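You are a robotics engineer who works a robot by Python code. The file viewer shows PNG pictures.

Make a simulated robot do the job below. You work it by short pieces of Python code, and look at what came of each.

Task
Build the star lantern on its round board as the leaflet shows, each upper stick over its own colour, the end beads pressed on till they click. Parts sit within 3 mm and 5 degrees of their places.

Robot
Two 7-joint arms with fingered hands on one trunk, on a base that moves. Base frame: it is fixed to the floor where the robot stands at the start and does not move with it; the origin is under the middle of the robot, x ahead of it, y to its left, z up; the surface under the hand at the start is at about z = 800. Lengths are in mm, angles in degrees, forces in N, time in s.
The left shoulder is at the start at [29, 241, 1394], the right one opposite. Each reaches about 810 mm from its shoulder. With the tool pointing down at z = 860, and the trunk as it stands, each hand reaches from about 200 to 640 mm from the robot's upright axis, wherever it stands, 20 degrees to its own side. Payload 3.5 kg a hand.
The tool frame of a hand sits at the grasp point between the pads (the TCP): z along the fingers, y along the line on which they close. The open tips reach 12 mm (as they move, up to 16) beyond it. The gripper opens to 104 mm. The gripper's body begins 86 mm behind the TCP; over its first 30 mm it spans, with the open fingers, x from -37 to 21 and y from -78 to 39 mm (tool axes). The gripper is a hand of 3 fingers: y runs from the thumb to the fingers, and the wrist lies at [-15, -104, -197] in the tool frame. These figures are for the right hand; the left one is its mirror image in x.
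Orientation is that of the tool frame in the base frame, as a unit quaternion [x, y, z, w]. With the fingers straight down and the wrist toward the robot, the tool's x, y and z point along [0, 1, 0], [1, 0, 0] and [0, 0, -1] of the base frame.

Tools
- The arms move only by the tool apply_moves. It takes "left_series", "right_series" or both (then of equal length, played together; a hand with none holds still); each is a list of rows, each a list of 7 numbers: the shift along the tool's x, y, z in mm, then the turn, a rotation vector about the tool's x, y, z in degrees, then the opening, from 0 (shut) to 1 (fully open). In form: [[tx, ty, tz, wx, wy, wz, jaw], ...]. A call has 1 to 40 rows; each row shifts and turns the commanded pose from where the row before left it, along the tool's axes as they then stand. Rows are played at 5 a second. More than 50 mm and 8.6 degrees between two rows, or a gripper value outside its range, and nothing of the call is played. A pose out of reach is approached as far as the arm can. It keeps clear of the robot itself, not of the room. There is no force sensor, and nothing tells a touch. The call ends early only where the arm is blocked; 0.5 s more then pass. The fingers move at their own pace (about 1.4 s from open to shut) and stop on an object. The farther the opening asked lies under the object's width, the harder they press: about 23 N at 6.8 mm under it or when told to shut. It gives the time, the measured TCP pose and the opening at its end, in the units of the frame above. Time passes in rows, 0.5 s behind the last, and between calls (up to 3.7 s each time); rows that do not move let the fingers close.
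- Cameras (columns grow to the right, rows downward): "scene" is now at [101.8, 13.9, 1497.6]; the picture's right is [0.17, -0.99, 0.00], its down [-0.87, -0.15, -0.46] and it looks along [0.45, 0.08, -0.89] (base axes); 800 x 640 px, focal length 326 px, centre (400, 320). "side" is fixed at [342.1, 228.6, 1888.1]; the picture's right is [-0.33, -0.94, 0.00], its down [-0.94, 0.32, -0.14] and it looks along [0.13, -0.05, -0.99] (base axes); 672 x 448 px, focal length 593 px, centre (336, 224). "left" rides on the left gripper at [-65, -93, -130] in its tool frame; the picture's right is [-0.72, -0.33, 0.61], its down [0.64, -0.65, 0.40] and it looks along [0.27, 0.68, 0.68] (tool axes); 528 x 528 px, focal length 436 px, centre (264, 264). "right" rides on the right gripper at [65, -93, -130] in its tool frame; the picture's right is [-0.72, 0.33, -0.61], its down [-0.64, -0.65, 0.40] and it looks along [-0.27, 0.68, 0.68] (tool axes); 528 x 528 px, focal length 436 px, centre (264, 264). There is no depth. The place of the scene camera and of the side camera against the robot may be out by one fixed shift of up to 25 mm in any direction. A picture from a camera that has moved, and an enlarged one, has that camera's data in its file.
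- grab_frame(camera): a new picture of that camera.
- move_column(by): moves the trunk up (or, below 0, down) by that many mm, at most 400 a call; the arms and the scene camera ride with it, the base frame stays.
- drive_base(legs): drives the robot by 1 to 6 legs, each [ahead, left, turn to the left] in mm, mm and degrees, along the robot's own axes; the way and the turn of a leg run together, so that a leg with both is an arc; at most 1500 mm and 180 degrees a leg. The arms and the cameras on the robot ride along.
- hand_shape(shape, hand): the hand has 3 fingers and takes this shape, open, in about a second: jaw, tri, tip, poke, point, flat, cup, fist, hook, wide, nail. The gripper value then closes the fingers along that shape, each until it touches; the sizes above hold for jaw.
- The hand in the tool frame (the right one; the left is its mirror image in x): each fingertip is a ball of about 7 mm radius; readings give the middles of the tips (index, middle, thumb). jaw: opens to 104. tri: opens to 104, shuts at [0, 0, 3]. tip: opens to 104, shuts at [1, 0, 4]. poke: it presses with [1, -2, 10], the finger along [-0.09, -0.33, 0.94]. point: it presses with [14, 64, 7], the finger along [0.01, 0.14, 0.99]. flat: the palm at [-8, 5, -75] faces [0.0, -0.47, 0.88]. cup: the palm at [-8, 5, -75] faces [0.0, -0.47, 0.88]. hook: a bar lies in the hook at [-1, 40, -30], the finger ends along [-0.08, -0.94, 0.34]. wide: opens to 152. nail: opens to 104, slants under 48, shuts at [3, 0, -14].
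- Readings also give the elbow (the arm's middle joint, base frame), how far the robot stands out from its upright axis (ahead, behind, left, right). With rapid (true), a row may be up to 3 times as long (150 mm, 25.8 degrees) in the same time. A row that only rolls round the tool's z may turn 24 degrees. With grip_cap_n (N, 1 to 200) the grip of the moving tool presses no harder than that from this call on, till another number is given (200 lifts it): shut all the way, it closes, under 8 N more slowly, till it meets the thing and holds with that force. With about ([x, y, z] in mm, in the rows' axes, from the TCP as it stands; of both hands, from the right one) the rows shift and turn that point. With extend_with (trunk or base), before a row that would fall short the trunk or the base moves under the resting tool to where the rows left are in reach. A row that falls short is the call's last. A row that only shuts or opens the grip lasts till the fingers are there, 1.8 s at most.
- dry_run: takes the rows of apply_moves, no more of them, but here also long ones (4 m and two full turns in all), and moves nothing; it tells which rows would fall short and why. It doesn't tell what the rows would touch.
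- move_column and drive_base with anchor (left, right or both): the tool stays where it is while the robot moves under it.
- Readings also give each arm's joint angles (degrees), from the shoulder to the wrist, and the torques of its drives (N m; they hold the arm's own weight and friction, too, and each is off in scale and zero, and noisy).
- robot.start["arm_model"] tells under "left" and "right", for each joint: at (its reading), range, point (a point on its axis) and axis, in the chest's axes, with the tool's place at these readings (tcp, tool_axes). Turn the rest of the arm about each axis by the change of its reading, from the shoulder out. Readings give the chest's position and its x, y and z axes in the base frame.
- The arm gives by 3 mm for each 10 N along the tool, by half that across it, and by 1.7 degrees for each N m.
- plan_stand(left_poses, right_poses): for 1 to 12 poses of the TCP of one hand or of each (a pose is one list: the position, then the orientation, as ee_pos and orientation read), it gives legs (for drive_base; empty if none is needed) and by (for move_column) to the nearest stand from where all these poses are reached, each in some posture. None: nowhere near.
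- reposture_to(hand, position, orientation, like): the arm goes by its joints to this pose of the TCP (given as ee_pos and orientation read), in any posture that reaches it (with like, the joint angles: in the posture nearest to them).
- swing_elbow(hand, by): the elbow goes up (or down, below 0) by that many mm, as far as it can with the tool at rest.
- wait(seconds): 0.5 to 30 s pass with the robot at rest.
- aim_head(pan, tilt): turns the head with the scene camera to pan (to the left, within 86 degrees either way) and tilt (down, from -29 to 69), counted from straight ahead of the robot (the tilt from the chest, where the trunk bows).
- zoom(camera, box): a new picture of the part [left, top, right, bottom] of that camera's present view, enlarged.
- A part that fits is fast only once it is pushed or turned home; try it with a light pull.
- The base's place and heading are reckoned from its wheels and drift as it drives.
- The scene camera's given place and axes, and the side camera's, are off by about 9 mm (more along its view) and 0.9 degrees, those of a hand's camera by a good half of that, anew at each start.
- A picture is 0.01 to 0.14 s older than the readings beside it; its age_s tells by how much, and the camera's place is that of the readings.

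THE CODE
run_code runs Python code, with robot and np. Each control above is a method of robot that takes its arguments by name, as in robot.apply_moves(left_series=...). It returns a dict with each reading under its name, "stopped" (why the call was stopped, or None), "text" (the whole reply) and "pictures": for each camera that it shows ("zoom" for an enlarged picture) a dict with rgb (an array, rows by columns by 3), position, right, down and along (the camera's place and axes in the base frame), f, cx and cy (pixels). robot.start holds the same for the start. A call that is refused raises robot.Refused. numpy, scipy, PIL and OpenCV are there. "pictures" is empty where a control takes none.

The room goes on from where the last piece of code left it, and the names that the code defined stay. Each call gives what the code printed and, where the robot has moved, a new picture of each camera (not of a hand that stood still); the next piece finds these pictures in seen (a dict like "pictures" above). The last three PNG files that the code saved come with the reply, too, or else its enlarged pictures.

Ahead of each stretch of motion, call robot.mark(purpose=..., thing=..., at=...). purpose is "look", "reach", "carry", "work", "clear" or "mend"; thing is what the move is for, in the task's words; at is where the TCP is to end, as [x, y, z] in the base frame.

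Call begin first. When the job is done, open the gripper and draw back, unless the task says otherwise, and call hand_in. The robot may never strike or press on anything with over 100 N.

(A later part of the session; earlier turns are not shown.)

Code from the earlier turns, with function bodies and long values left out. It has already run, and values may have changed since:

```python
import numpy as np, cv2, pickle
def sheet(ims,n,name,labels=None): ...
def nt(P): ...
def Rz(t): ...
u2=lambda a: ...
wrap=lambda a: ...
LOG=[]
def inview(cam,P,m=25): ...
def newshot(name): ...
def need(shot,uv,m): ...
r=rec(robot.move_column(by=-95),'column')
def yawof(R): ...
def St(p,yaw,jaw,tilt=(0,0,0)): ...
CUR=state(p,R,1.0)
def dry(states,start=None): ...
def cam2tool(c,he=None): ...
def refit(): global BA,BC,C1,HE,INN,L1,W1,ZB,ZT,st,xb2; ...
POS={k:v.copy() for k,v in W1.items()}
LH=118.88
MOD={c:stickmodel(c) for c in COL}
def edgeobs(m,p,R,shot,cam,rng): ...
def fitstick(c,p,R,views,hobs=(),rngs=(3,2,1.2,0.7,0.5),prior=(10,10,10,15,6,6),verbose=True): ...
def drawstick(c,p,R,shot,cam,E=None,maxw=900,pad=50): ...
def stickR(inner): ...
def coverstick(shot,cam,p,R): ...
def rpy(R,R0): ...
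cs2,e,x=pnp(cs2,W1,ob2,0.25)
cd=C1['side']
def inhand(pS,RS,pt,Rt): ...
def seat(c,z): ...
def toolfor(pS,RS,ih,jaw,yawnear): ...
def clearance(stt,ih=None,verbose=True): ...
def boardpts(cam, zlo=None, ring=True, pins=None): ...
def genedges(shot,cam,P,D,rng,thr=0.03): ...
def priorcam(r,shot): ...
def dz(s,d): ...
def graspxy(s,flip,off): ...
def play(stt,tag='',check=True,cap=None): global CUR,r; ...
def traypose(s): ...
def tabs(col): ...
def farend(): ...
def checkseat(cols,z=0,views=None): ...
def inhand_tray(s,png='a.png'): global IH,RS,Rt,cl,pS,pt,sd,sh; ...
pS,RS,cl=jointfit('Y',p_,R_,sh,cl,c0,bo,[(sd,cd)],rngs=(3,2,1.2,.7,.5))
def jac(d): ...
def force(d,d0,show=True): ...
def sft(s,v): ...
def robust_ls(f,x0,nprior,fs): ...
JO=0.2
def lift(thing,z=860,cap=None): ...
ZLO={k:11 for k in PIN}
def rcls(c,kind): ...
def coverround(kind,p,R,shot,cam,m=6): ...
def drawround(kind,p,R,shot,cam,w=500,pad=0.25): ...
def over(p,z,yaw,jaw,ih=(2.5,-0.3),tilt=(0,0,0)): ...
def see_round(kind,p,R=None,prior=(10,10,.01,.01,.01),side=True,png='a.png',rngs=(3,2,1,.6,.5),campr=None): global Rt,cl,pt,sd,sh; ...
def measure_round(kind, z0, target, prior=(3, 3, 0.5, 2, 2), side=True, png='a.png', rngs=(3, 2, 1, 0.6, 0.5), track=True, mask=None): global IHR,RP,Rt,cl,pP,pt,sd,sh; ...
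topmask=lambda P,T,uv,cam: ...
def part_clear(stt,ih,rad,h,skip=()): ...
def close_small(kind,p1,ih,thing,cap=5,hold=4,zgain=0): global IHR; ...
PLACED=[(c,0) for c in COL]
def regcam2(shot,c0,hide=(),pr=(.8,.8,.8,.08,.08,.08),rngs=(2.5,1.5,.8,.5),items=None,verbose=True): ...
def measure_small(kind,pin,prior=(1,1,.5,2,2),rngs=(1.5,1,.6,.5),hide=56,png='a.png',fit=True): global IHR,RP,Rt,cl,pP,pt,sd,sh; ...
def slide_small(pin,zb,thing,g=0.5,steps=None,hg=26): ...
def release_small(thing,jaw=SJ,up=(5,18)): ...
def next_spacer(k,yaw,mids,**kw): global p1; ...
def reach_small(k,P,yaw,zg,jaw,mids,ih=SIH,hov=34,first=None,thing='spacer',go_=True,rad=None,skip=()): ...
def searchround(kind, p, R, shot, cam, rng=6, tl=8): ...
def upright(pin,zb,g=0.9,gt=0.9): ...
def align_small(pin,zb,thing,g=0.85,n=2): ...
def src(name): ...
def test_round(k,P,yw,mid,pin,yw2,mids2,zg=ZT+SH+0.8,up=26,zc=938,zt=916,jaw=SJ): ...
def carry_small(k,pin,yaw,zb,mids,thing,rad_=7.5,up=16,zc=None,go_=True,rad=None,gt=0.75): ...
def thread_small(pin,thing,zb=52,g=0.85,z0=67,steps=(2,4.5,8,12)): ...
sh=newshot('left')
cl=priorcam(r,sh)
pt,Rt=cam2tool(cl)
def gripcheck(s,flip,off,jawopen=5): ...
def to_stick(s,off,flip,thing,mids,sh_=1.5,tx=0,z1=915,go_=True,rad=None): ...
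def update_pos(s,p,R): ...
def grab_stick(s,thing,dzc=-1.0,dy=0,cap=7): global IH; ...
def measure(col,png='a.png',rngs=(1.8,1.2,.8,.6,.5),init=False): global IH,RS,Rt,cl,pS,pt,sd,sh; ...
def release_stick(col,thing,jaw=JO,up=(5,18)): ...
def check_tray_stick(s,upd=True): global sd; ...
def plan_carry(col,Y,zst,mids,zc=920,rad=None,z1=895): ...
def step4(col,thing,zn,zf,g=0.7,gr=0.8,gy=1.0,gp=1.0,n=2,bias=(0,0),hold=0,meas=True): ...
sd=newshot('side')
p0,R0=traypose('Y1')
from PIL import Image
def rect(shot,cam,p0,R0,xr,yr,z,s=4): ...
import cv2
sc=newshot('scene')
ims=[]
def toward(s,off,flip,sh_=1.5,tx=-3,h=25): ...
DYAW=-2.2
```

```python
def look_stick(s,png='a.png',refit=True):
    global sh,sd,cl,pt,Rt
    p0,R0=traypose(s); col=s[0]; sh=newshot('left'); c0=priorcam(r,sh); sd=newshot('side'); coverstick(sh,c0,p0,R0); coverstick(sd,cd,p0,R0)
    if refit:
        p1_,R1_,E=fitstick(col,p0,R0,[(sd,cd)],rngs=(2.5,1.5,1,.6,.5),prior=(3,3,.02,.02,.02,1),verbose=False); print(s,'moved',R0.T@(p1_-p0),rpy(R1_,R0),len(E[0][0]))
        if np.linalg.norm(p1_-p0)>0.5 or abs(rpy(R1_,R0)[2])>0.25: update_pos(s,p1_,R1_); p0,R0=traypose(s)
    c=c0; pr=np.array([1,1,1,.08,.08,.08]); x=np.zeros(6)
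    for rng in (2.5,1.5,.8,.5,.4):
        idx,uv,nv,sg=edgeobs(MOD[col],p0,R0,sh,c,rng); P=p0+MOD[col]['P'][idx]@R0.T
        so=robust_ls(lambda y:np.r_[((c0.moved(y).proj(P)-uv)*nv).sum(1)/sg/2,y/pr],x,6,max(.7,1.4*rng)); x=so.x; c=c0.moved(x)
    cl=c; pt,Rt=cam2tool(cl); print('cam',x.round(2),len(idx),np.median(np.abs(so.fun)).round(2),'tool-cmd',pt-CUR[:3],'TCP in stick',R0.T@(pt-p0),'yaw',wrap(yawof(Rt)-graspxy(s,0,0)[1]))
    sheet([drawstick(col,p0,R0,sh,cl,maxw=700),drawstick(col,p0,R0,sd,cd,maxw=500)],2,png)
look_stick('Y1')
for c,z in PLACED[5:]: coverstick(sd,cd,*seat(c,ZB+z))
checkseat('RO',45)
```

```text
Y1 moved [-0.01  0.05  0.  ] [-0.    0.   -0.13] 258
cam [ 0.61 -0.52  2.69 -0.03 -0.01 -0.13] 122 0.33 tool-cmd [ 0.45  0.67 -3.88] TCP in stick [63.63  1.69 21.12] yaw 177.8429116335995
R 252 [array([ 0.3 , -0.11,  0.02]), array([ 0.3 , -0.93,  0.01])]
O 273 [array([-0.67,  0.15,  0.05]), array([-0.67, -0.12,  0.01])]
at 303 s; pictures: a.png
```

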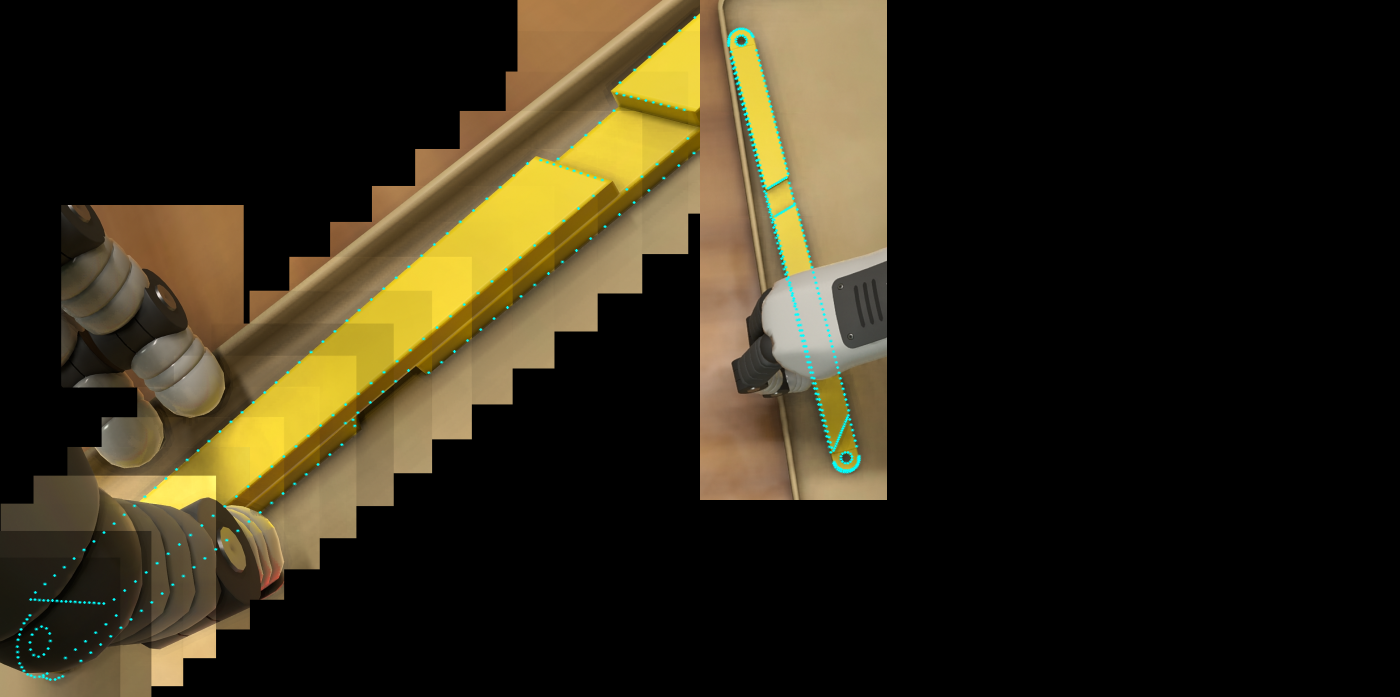

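```python
def regcam3(shot,c0,items,pr=(1,1,1,.08,.08,.08),rngs=(2.5,1.5,.8,.5),slack=None):
    pr=np.array(pr,float); c=c0
    for Q in [p+R@[x,0,10] for k,p,R in items for x in np.linspace(-120,120,13)]+list(boardpts(c,ZLO,False)[0][::3]):
        if inview(c,Q,5): need(shot,c.proj(Q),min(11*c.f/((Q-c.pos)@c.R[:,2]),170))
    x=np.zeros(6+3*len(items)); prx=np.r_[pr,np.repeat(slack if slack is not None else [.3]*len(items),3)]
    def sp(i,x):
        k,p,R=items[i]; d=x[6+3*i:9+3*i]; return p+R@[d[0],(d[1]+d[2])/2,0],R@Rz(np.array((d[2]-d[1])/(2*LH)))
    for rng in rngs:
        P,D,L=boardpts(c,ZLO,False); idx,uv,nv,sg=genedges(shot,c,P,D,rng) if len(P) else ([],0,0,0); E=[edgeobs(MOD[items[i][0]],*sp(i,x),shot,c,rng) for i in range(len(items))]
        def f(y,parts=False):
            cm=c0.moved(y[:6]); o=[((cm.proj(P[idx])-uv)*nv).sum(1)/sg/2 if len(idx) else np.zeros(0)]
            for i,(ix,u,n,s) in enumerate(E):
                p,R=sp(i,y); o.append(((cm.proj(p+MOD[items[i][0]]['P'][ix]@R.T)-u)*n).sum(1)/s/2.5 if len(ix) else np.zeros(0))
            o.append(y/prx); return o if parts else np.concatenate(o)
        s=robust_ls(f,x,len(x),max(.7,1.4*rng)); x=s.x; c=c0.moved(x[:6])
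    print('reg3',x[:6].round(2),[(len(a),round(float(np.median(np.abs(a))),2)) for a in f(x,True)[:-1] if len(a)],'sd',np.sqrt(np.diag(np.linalg.inv(s.jac.T@s.jac)))[:3].round(2))
    return c
p0,R0=traypose('Y1'); c0=priorcam(r,sh)
cl=regcam3(sh,c0,[('Y',p0,R0)]+[(k,)+seat(k,ZB+z) for k,z in PLACED],slack=[.15]+[.35]*len(PLACED))
pt,Rt=cam2tool(cl); print('tool-cmd',pt-CUR[:3],'TCP in stick',R0.T@(pt-p0),[(R0.T@(pt+Rt@np.array(t)-p0)).round(1) for t in r['left_fingertips']])
ptp,Rtp=cam2tool(c0); print('prior',R0.T@(ptp-p0))
im=rect(sd,cd,p0,R0,(20,130),(-50,25),17,s=10).copy()
for y in range(-50,25,5): cv2.line(im,(0,int((25-y)*10)),(14,int((25-y)*10)),(0,255,255),1); cv2.putText(im,str(y),(16,int((25-y)*10)+4),0,.4,(0,255,255),1)
Image.fromarray(im).save('a.png')
```

```text
reg3 [-1.09 -0.31  0.3  -0.07  0.12 -0.07] [(21, 0.44), (127, 0.49), (86, 0.51), (143, 0.49), (225, 0.57), (53, 0.25), (107, 0.57), (120, 0.6), (282, 0.55)] sd [0.16 0.15 0.21]
tool-cmd [-0.29 -0.69 -1.54] TCP in stick [64.21  3.11 23.46] [array([ 58.2, -14.3,  18.7]), array([ 75.4, -15.5,  19.1]), array([65.1, 21.4, 20.1])]
prior [63.72  3.6  23.15]
at 303 s; pictures: a.png
```

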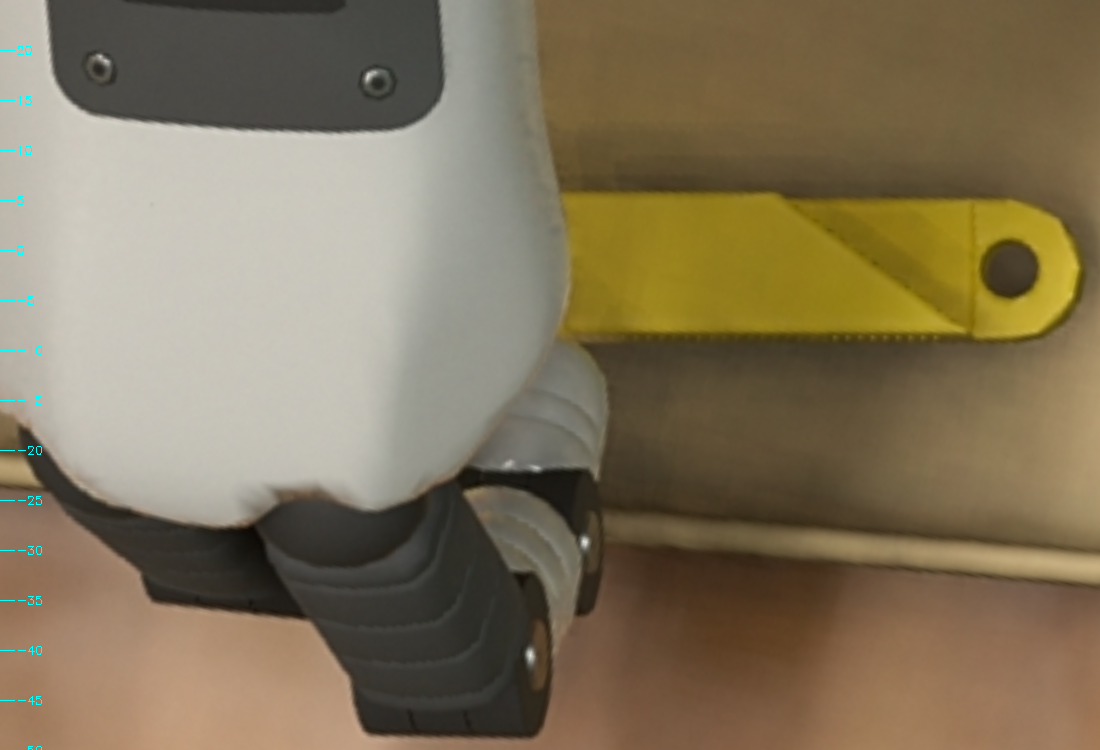

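```python
yv=R0[:,1]
rows=[sft(CUR,yv*dy+[0,0,-d]) for d,dy in ((3.5,-0.3),(6.5,-0.2),(8.8,0.5),(10.6,1.3),(11.8,1.8))]
robot.mark(purpose="reach",thing='upper yellow stick',at=list(rows[-1][:3])); play(rows,'down',check=False); force(LOG[-1],LOG[-2])
sh=newshot('left'); sd=newshot('side'); coverstick(sd,cd,p0,R0); c0=priorcam(r,sh)
p1_,R1_,E=fitstick('Y',p0,R0,[(sd,cd)],rngs=(3,2,1,.6,.5),prior=(3,3,.02,.02,.02,1),verbose=False); print('moved',R0.T@(p1_-p0),rpy(R1_,R0)); update_pos('Y1',p1_,R1_); p0,R0=traypose('Y1')
cl=regcam3(sh,c0,[('Y',p0,R0)]+[(k,)+seat(k,ZB+z) for k,z in PLACED],slack=[.15]+[.35]*len(PLACED))
pt,Rt=cam2tool(cl); print('tool-cmd',pt-CUR[:3],'TCP in stick',R0.T@(pt-p0),[(R0.T@(pt+Rt@np.array(t)-p0)).round(1) for t in r['left_fingertips']])
sheet([drawstick('Y',p0,R0,sh,cl,maxw=700),drawstick('Y',p0,R0,sd,cd,maxw=500)],2,'a.png')
```

```text
down (5) t 304.3 stop None w 20.6 J [9, 3, 16, 93, -35, -109, 101] elb [277, 111, 1005] chz 1301.9 
   tips [[-5.3, 17.7, 4.7], [11.2, 17.6, 2.7], [0.2, -18.3, 3.5]] tq [4.49, 2.03, -0.04, 3.28, -0.38, -0.04]
   cmd [551.9   77.75 817.15  81.54   0.     0.     0.     0.2 ] err [-0.2  -1.15  0.65] [ 0.11 -0.12  0.14]
force on hand [ 0.56 -0.02  1.48] sd [0.54 0.55 0.99] res [ 0.46 -0.07 -0.37 -0.48 -0.06 -0.04  0.02]
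moved [-0.08  1.15  0.  ] [0.   0.01 0.52]
Y1f [ 0.08 -0.07  0.02]
Y1n [-0.18 -2.23  0.01]
reg3 [-0.47 -0.52 -0.4  -0.03  0.08 -0.08] [(21, 0.56), (130, 0.47), (79, 0.56), (130, 0.46), (218, 0.56), (60, 0.32), (103, 0.61), (101, 0.69), (274, 0.56)] sd [0.15 0.15 0.21]
tool-cmd [ 0.69 -1.07  0.47] TCP in stick [63.31  3.46 13.67] [array([ 57.1, -13.9,   8.9]), array([ 73.6, -14.6,  10.8]), array([64.4, 21.7, 10.3])]
at 304 s; pictures: scene, left, side, a.png
```

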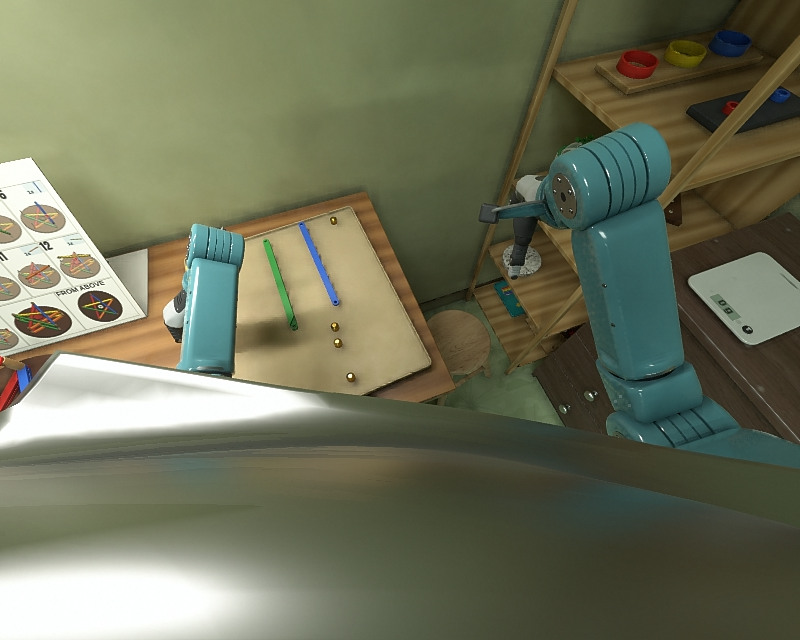

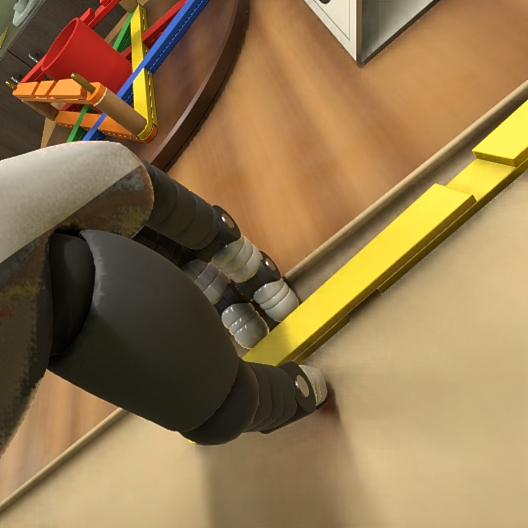

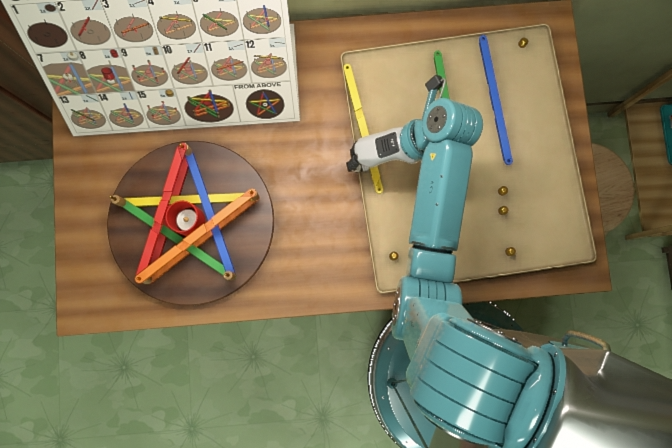

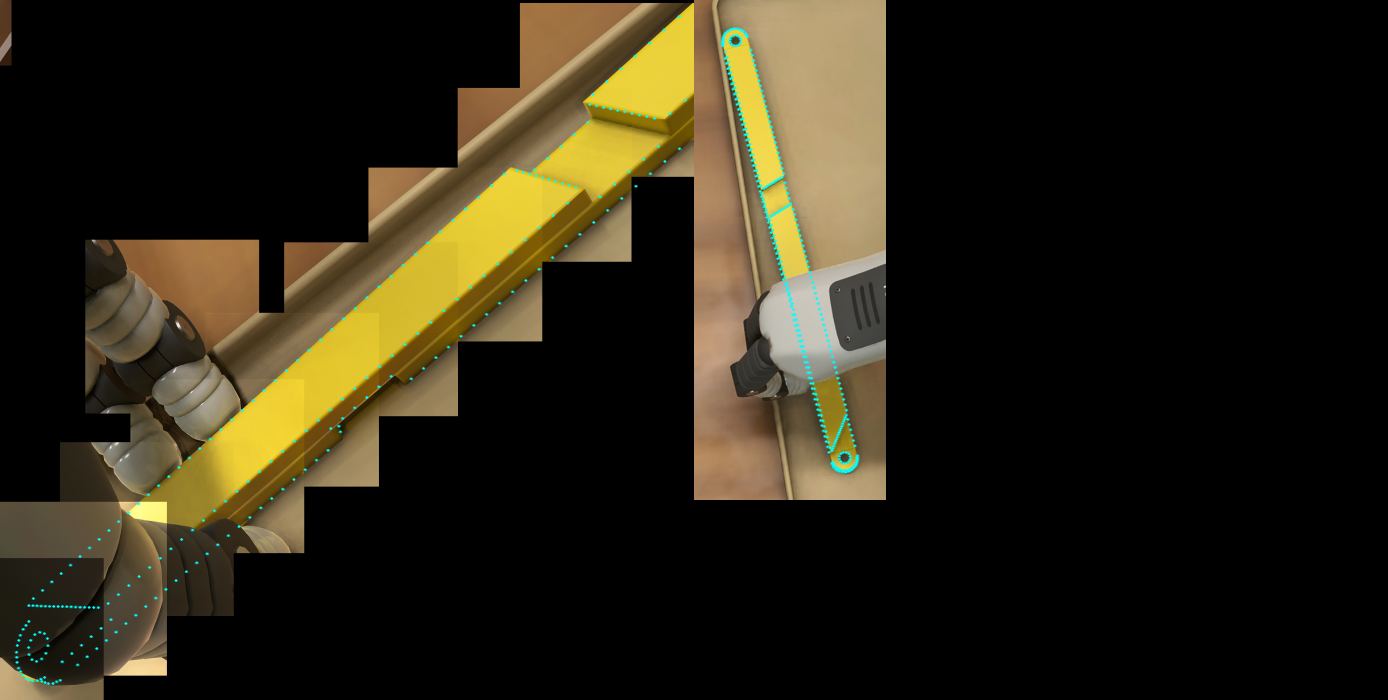

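```python
grab_stick('Y1','upper yellow stick',dzc=-1.0,dy=0.3)
look=lambda:None
sh=newshot('left'); sd=newshot('side'); coverstick(sd,cd,p0,R0); c0=priorcam(r,sh)
p1_,R1_,E=fitstick('Y',p0,R0,[(sd,cd)],rngs=(4,3,2,1,.6,.5),prior=(5,5,.02,.02,.02,2),verbose=False); print('moved',R0.T@(p1_-p0),rpy(R1_,R0)); update_pos('Y1',p1_,R1_); p0,R0=traypose('Y1')
cl=regcam3(sh,c0,[('Y',p0,R0)]+[(k,)+seat(k,ZB+z) for k,z in PLACED],slack=[.15]+[.35]*len(PLACED))
pt,Rt=cam2tool(cl); print('tool-cmd',pt-CUR[:3],'TCP in stick',R0.T@(pt-p0),[(R0.T@(pt+Rt@np.array(t)-p0)).round(1) for t in r['left_fingertips']]); IH=inhand(p0,R0,pt,Rt)
sheet([drawstick('Y',p0,R0,sh,cl,maxw=700),drawstick('Y',p0,R0,sd,cd,maxw=500)],2,'a.png')
```

```text
close (4) t 305.6 stop None w 15.9 J [9, 3, 16, 93, -35, -109, 102] elb [274, 111, 1006] chz 1301.8 
   tips [[-5.9, 13.6, 2.9], [11.2, 13.5, 2.9], [-1.0, -10.8, 1.6]] tq [4.25, 1.72, 0.14, 3.87, -0.27, -0.03]
   cmd [551.94  78.04 816.15  81.54   0.     0.     0.     0.  ] err [ 0.96  0.06 -0.25] [ 0.11 -0.01  0.14]
force on hand [ 0.34  0.56 -0.53] sd [0.54 0.55 0.99] res [-0.46 -0.09  0.35  0.45  0.04  0.04 -0.02]
moved [-0.    0.91  0.  ] [0.   0.   0.35]
Y1f [-0.02 -0.19  0.01]
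Y1n [-0.16 -1.63  0.01]
reg3 [-0.42  0.17 -0.44 -0.09  0.1  -0.06] [(21, 0.64), (130, 0.48), (82, 0.53), (121, 0.4), (216, 0.48), (59, 0.24), (104, 0.57), (97, 0.65), (275, 0.59)] sd [0.14 0.15 0.18]
tool-cmd [ 0.11 -0.89 -0.21] TCP in stick [63.9   1.74 11.99] [array([ 57.3, -11.5,   9.1]), array([ 74.3, -12.3,   9. ]), array([63.5, 12.6, 10.4])]
at 306 s; pictures: scene, left, side, a.png
```

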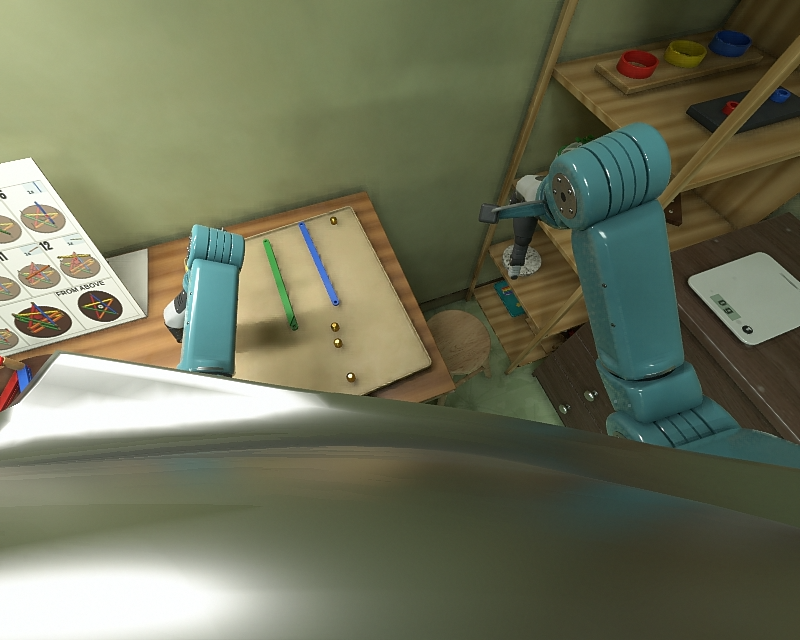

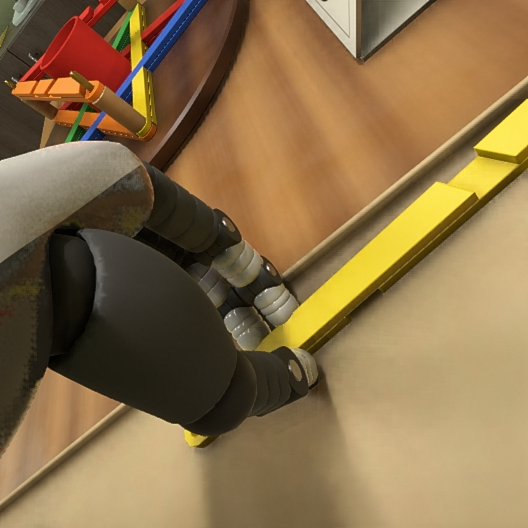

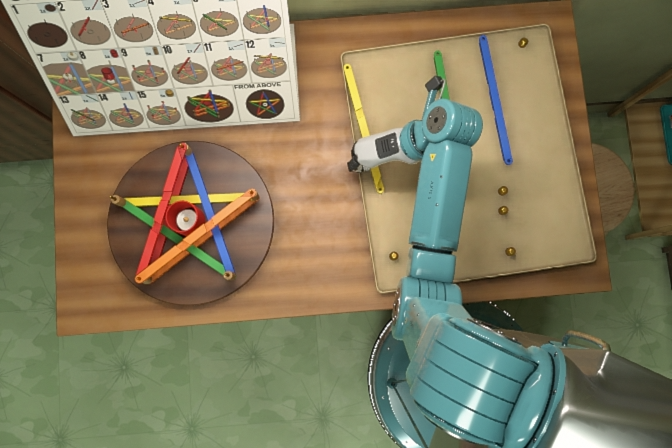

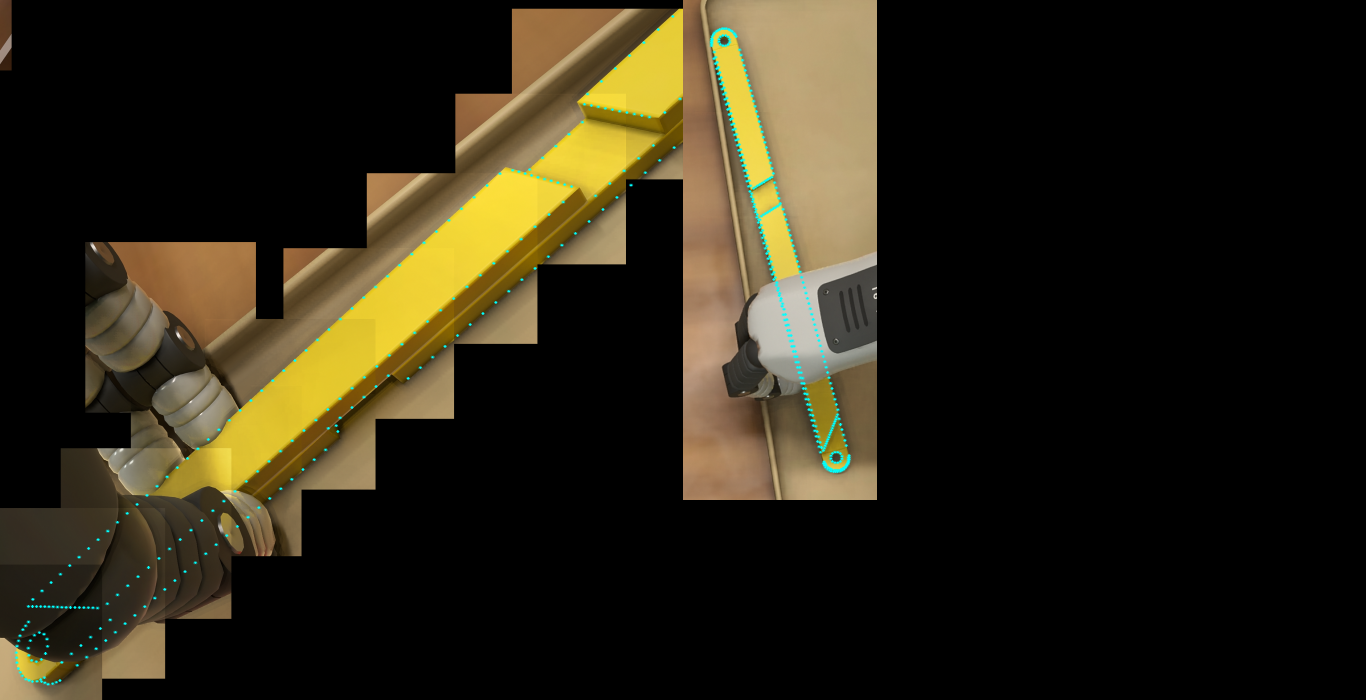

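```python
lift('upper yellow stick',856,cap=9)
for e in 'fn': POS.pop('Y1'+e,None)
DYAW=0
inhand_tray('Y1'); print(IH[0],rpy(RS,stickR(0)))
tg=toolfor(*seat('Y',ZB+71),IH,0,-17); print(nt(CUR[:3]),nt(tg[:3]),tg, tabs('Y'), farend())
```

```text
lift (5) t 307.0 stop None w 15.0 J [9, 4, 16, 100, -36, -115, 97] elb [281, 112, 1006] chz 1301.8 
   tips [[-5.9, 13.6, 2.9], [10.6, 12.8, 3.8], [0.7, -11.8, 1.9]] tq [5.49, 2.33, -0.12, 4.22, -0.66, 0.02]
   cmd [551.94  78.04 856.    81.54   0.     0.     0.     0.  ] err [ 0.06 -0.34 -0.1 ] [ 0.34 -0.03  0.03]
init [-1.    0.25  0.    0.7 ] 96
joint [(85, 0.34), (258, 0.35), (0, None), (4, 1.62), (4, 1.09)] [(1, -1), (1, 1)] cam [-0.31 -0.02  0.79 -0.01 -0.01  0.01] sd [0.16 0.07 0.52 0.33 0.11 0.02]
in hand moved [ 0.22 -1.17  1.78] [ 0.52 -1.66 -0.51] top at grip [0.12 1.25 1.91]
[-63.45   4.09  13.97] [ -1.01  -1.84 -95.92]
[514.14 215.4  856.  ] [471.18 616.48 897.77] [612.06 476.92 897.77 -19.86  -0.37  -1.83   0.01   0.  ] {-1: array([-118.88,    0.  ,    5.  ]), 1: array([118.88,   0.  ,   0.  ])} -1
at 307 s; pictures: scene, left, side, a.png
```

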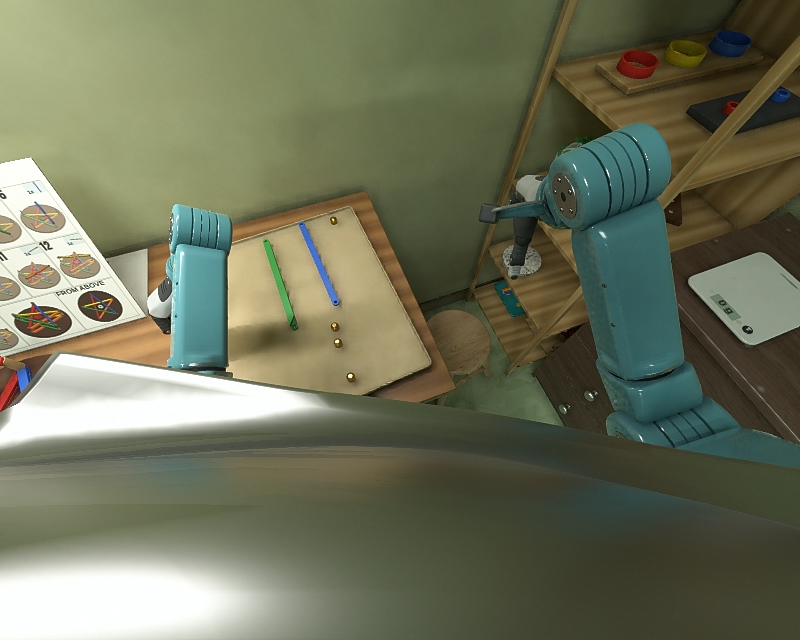

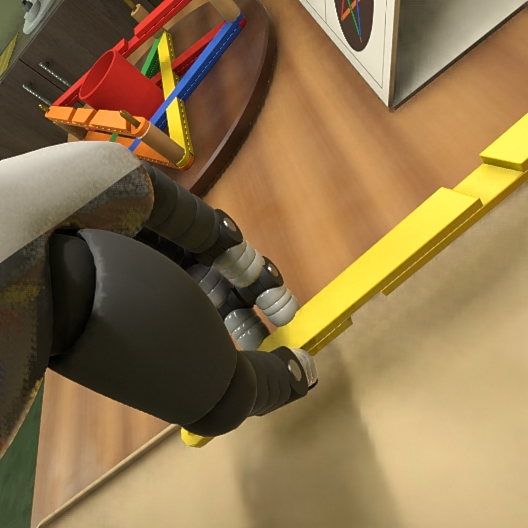

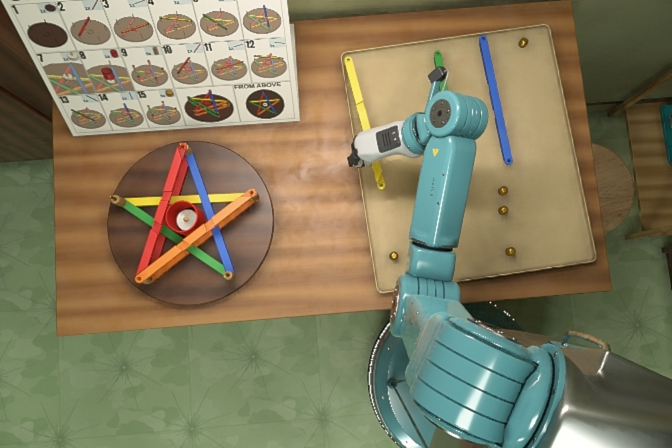

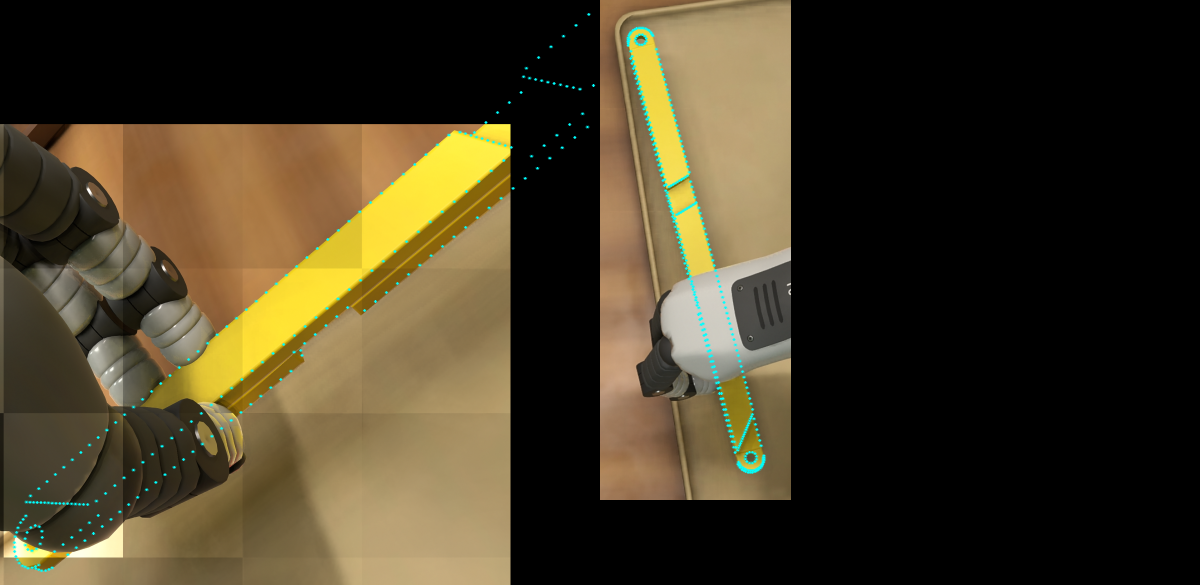

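```python
z_=robot.zoom(camera='left',box=[215,265,345,395]); Image.fromarray(z_['pictures']['zoom']['rgb']).resize((900,900)).save('a.png')
```

```text
at 307 s; pictures: a.png
```

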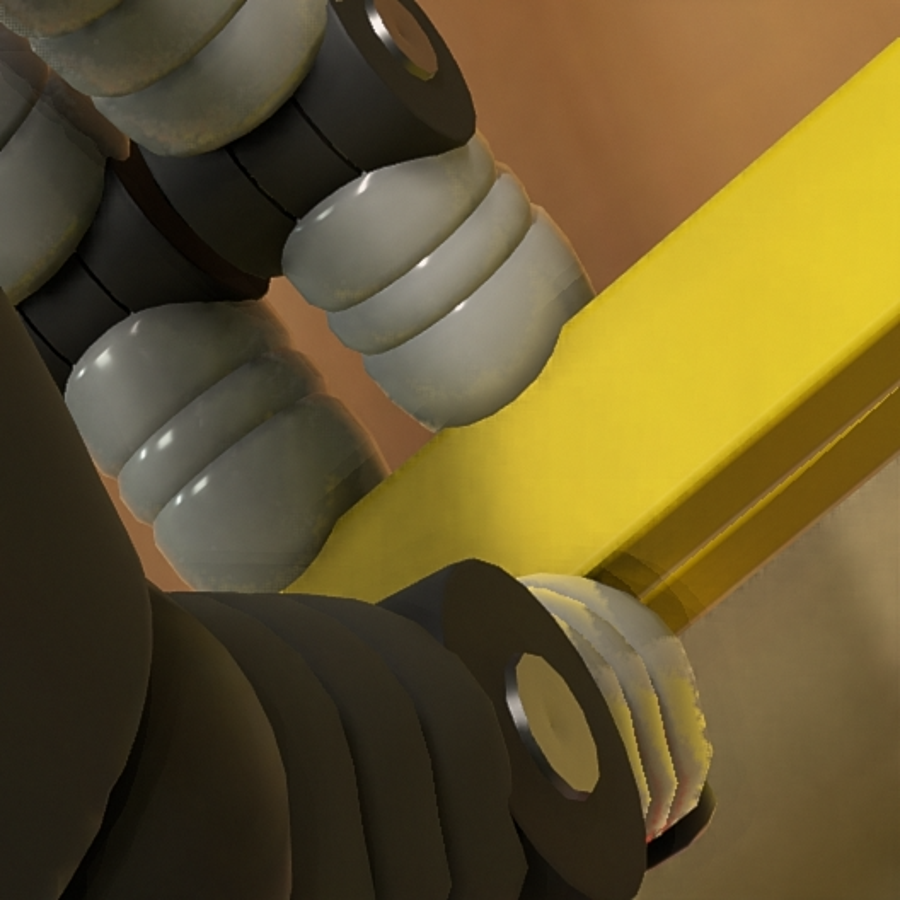

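```python
for mids,z1 in (([(500,300,50,922),(475,500,0)],0),([(520,300,50,922),(480,500,0)],0)):
    stt=plan_carry('Y',-17,ZB+72,mids,zc=924,z1=z1)
    if 'every row' in dry(stt): break
else: raise RuntimeError
b=clearance(stt,IH); assert min(b.values())>3
robot.mark(purpose="carry",thing='upper yellow stick',at=list(stt[-1][:3])); play(stt,'carryY1'); measure('Y')
```

```text
clear {'L': 4, 'R': 4, 'shade': 12}
16 [612.06 476.92 898.77 -19.86  -0.37  -1.83   0.01   0.  ] every row is in reach

clear {'L': 4, 'R': 4, 'shade': 12}
carryY1 (16) t 310.6 stop None w 13.1 J [-41, 43, 68, 57, 89, -60, -56] elb [286, 385, 1145] chz 1299.5 
   tips [[-5.9, 13.6, 2.9], [10.6, 12.8, 3.8], [-0.9, -10.7, 2.6]] tq [-3.02, 7.56, 4.47, 2.36, 0.46, 0.42]
   cmd [612.06 476.92 898.77 -19.86  -0.37  -1.83   0.01   0.  ] err [ 1.14 -2.42 -0.77] [-0.28 -0.03 -0.07]
board still 35 34 [-0.14 -0.01]
reg2 [ 0.11 -0.01 -0.35 -0.03 -0.1  -0.08] [(39, 0.3), (66, 0.37), (55, 0.92), (33, 0.17), (163, 0.39)] sd [0.26 0.26 0.15]
joint [(145, 0.52), (182, 0.6), (0, None), (4, 0.67)] [(1, -1)] cam [-0.05 -0.55  0.23  0.04 -0.01 -0.01] sd [0.09 0.09 0.36 0.45 0.14 0.05]
in hand moved [0.54 0.17 2.68] [-2.35 -1.58  0.03] top [0.22 0.96 2.85] tool-cmd [ 1.16 -2.43 -1.11] [-0.3   0.03 -0.16]
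STICK rpy [-2.65 -1.6   0.2 ]  near [-1.57 -1.8  71.49]  far [-1.62 -2.55 69.87]
at 311 s; pictures: scene, left, side, a.png
```

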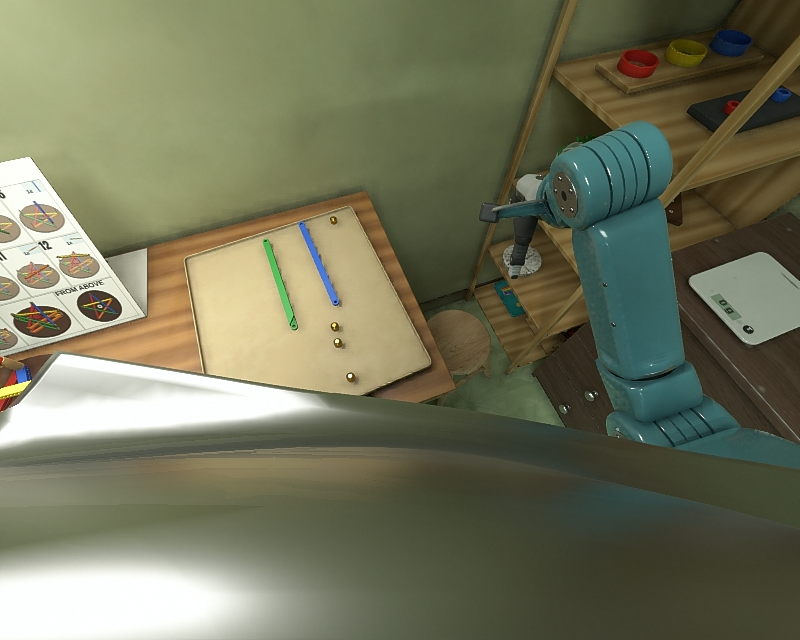

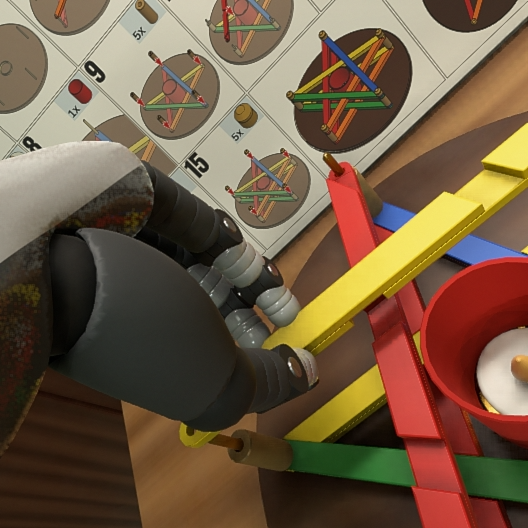

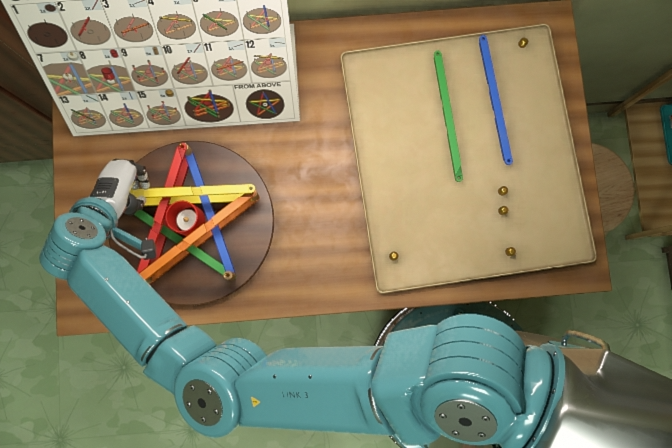

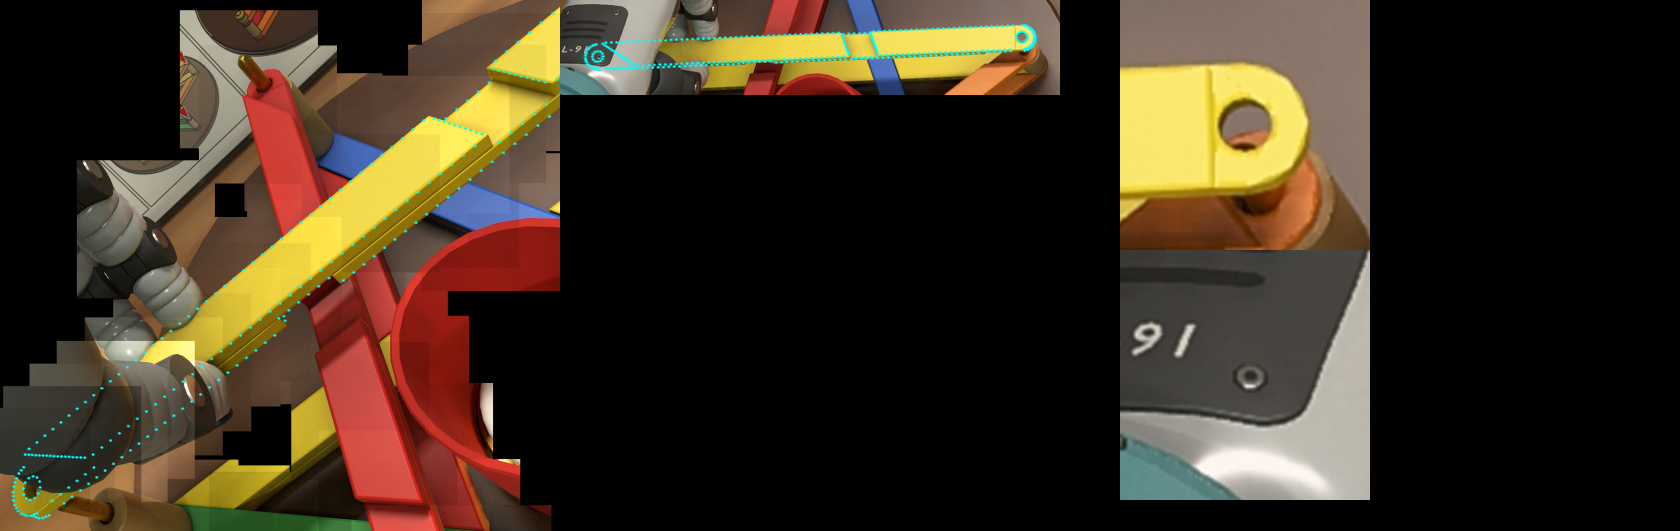

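```python
step4('Y','upper yellow stick',66.2,67.0,g=0.65,gr=0.7,n=2)
```

```text
step (2) t 311.4 stop None w 13.1 J [-40, 44, 66, 54, 89, -61, -56] elb [293, 381, 1147] chz 1299.4 
   tips [[-5.9, 13.6, 2.9], [10.6, 12.8, 3.8], [-0.9, -10.7, 2.6]] tq [-3.4, 7.28, 4.56, 2.76, 0.5, 0.49]
   cmd [611.53 478.29 894.08 -20.06   1.45  -2.5   -0.03   0.  ] err [-0.83 -1.09 -2.28] [-0.14  0.21 -0.39]
board still 37 32 [ 0.19 -0.88]
reg2 [-0.24  0.42  0.18 -0.02 -0.05 -0.03] [(23, 0.17), (72, 0.46), (71, 1.14), (36, 0.27), (166, 0.37)] sd [0.26 0.28 0.16]
joint [(146, 0.44), (184, 0.64), (0, None), (4, 0.54)] [(1, -1)] cam [-0.05 -0.67  0.26  0.05 -0.01 -0.02] sd [0.1  0.1  0.36 0.44 0.15 0.05]
in hand moved [0.1  0.04 0.1 ] [-0.06 -0.07 -0.01] top [0.22 1.   2.88] tool-cmd [ 0.19 -1.35 -2.72] [-0.12  0.2  -0.39]
STICK rpy [-0.68 -1.26  0.21]  near [ 0.33  0.74 64.8 ]  far [ 0.28 -0.1  64.58]
at 311 s; pictures: scene, left, side, a.png
```

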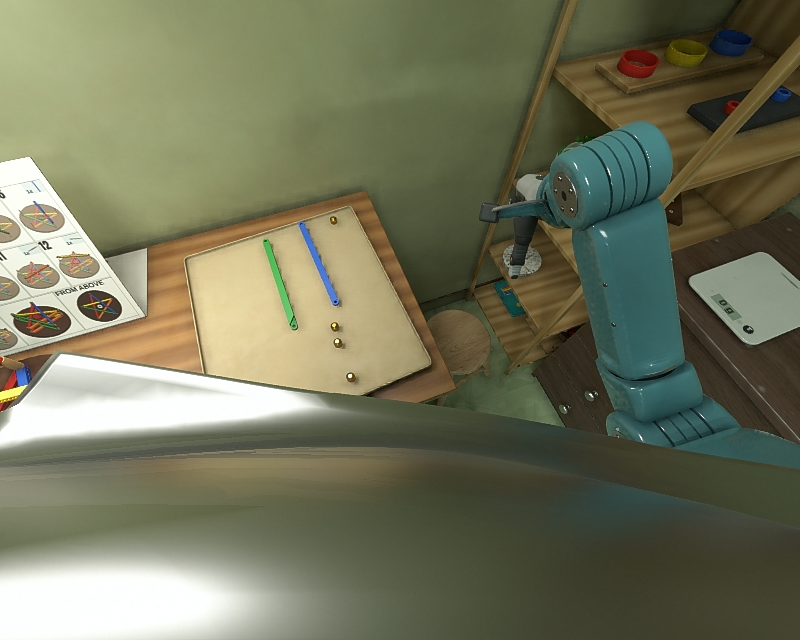

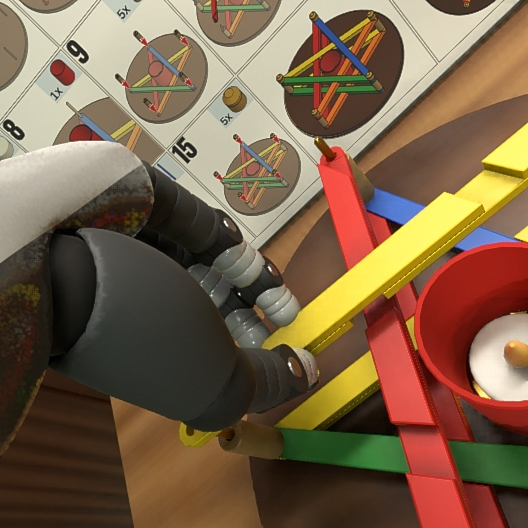

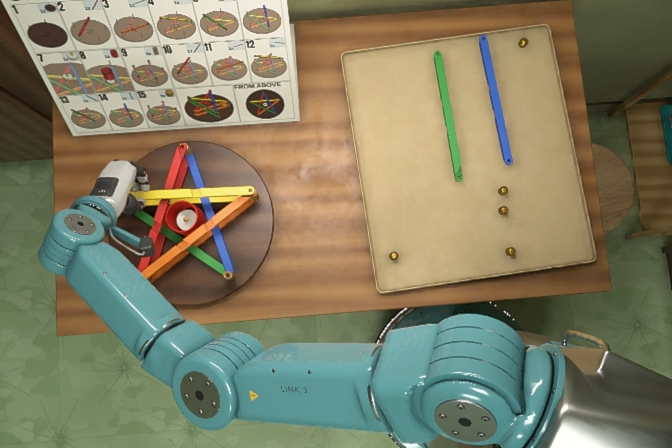

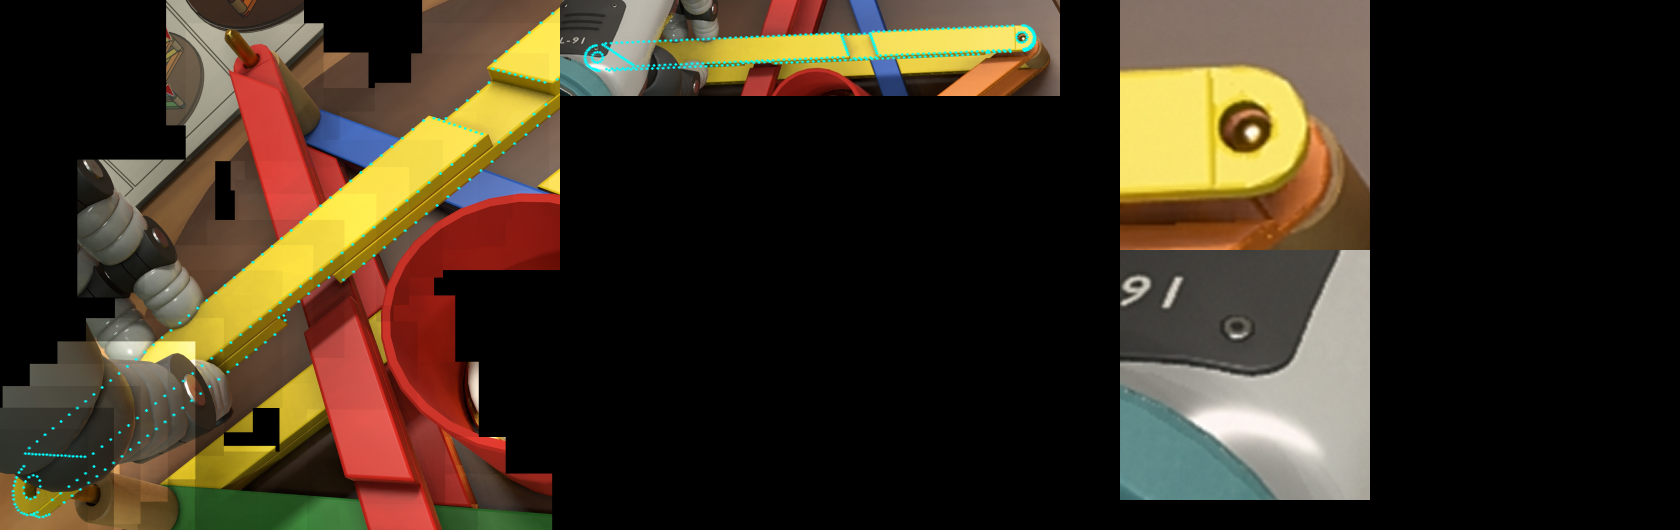

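```python
step4('Y','upper yellow stick',57.5,61.2,g=0.6,gr=0.5,gy=0.6,n=3,bias=(0,0))
```

```text
step (3) t 312.2 stop None w 13.1 J [-38, 46, 65, 50, 90, -62, -59] elb [300, 382, 1146] chz 1299.5 
   tips [[-5.9, 13.6, 2.9], [10.6, 12.8, 3.8], [-0.9, -10.7, 2.6]] tq [-2.94, 8.02, 4.17, 2.34, 0.58, 0.22]
   cmd [611.91 478.17 887.69 -20.21   1.74  -3.46  -0.05   0.  ] err [-0.71 -0.87 -1.39] [-0.05  0.03 -0.02]
board still 32 27 [-0.96 -0.72]
reg2 [-0.21  0.56  0.1  -0.08 -0.11 -0.08] [(27, 0.26), (74, 0.52), (74, 1.23), (33, 0.2), (169, 0.45)] sd [0.25 0.26 0.16]
joint [(144, 0.49), (188, 0.61), (0, None)] [] cam [ 0.01 -0.58  0.24  0.05 -0.01 -0.01] sd [0.11 0.1  0.36 0.46 0.15 0.05]
in hand moved [-0.01  0.26  0.36] [-0.28 -0.26  0.15] top [0.25 1.04 2.96] tool-cmd [ 0.38 -1.33 -1.81] [-0.08 -0.01 -0.15]
STICK rpy [-0.58 -0.36 -0.01]  near [ 0.12 -0.04 58.38]  far [ 0.09  0.02 61.88]
at 312 s; pictures: scene, left, side, a.png
```

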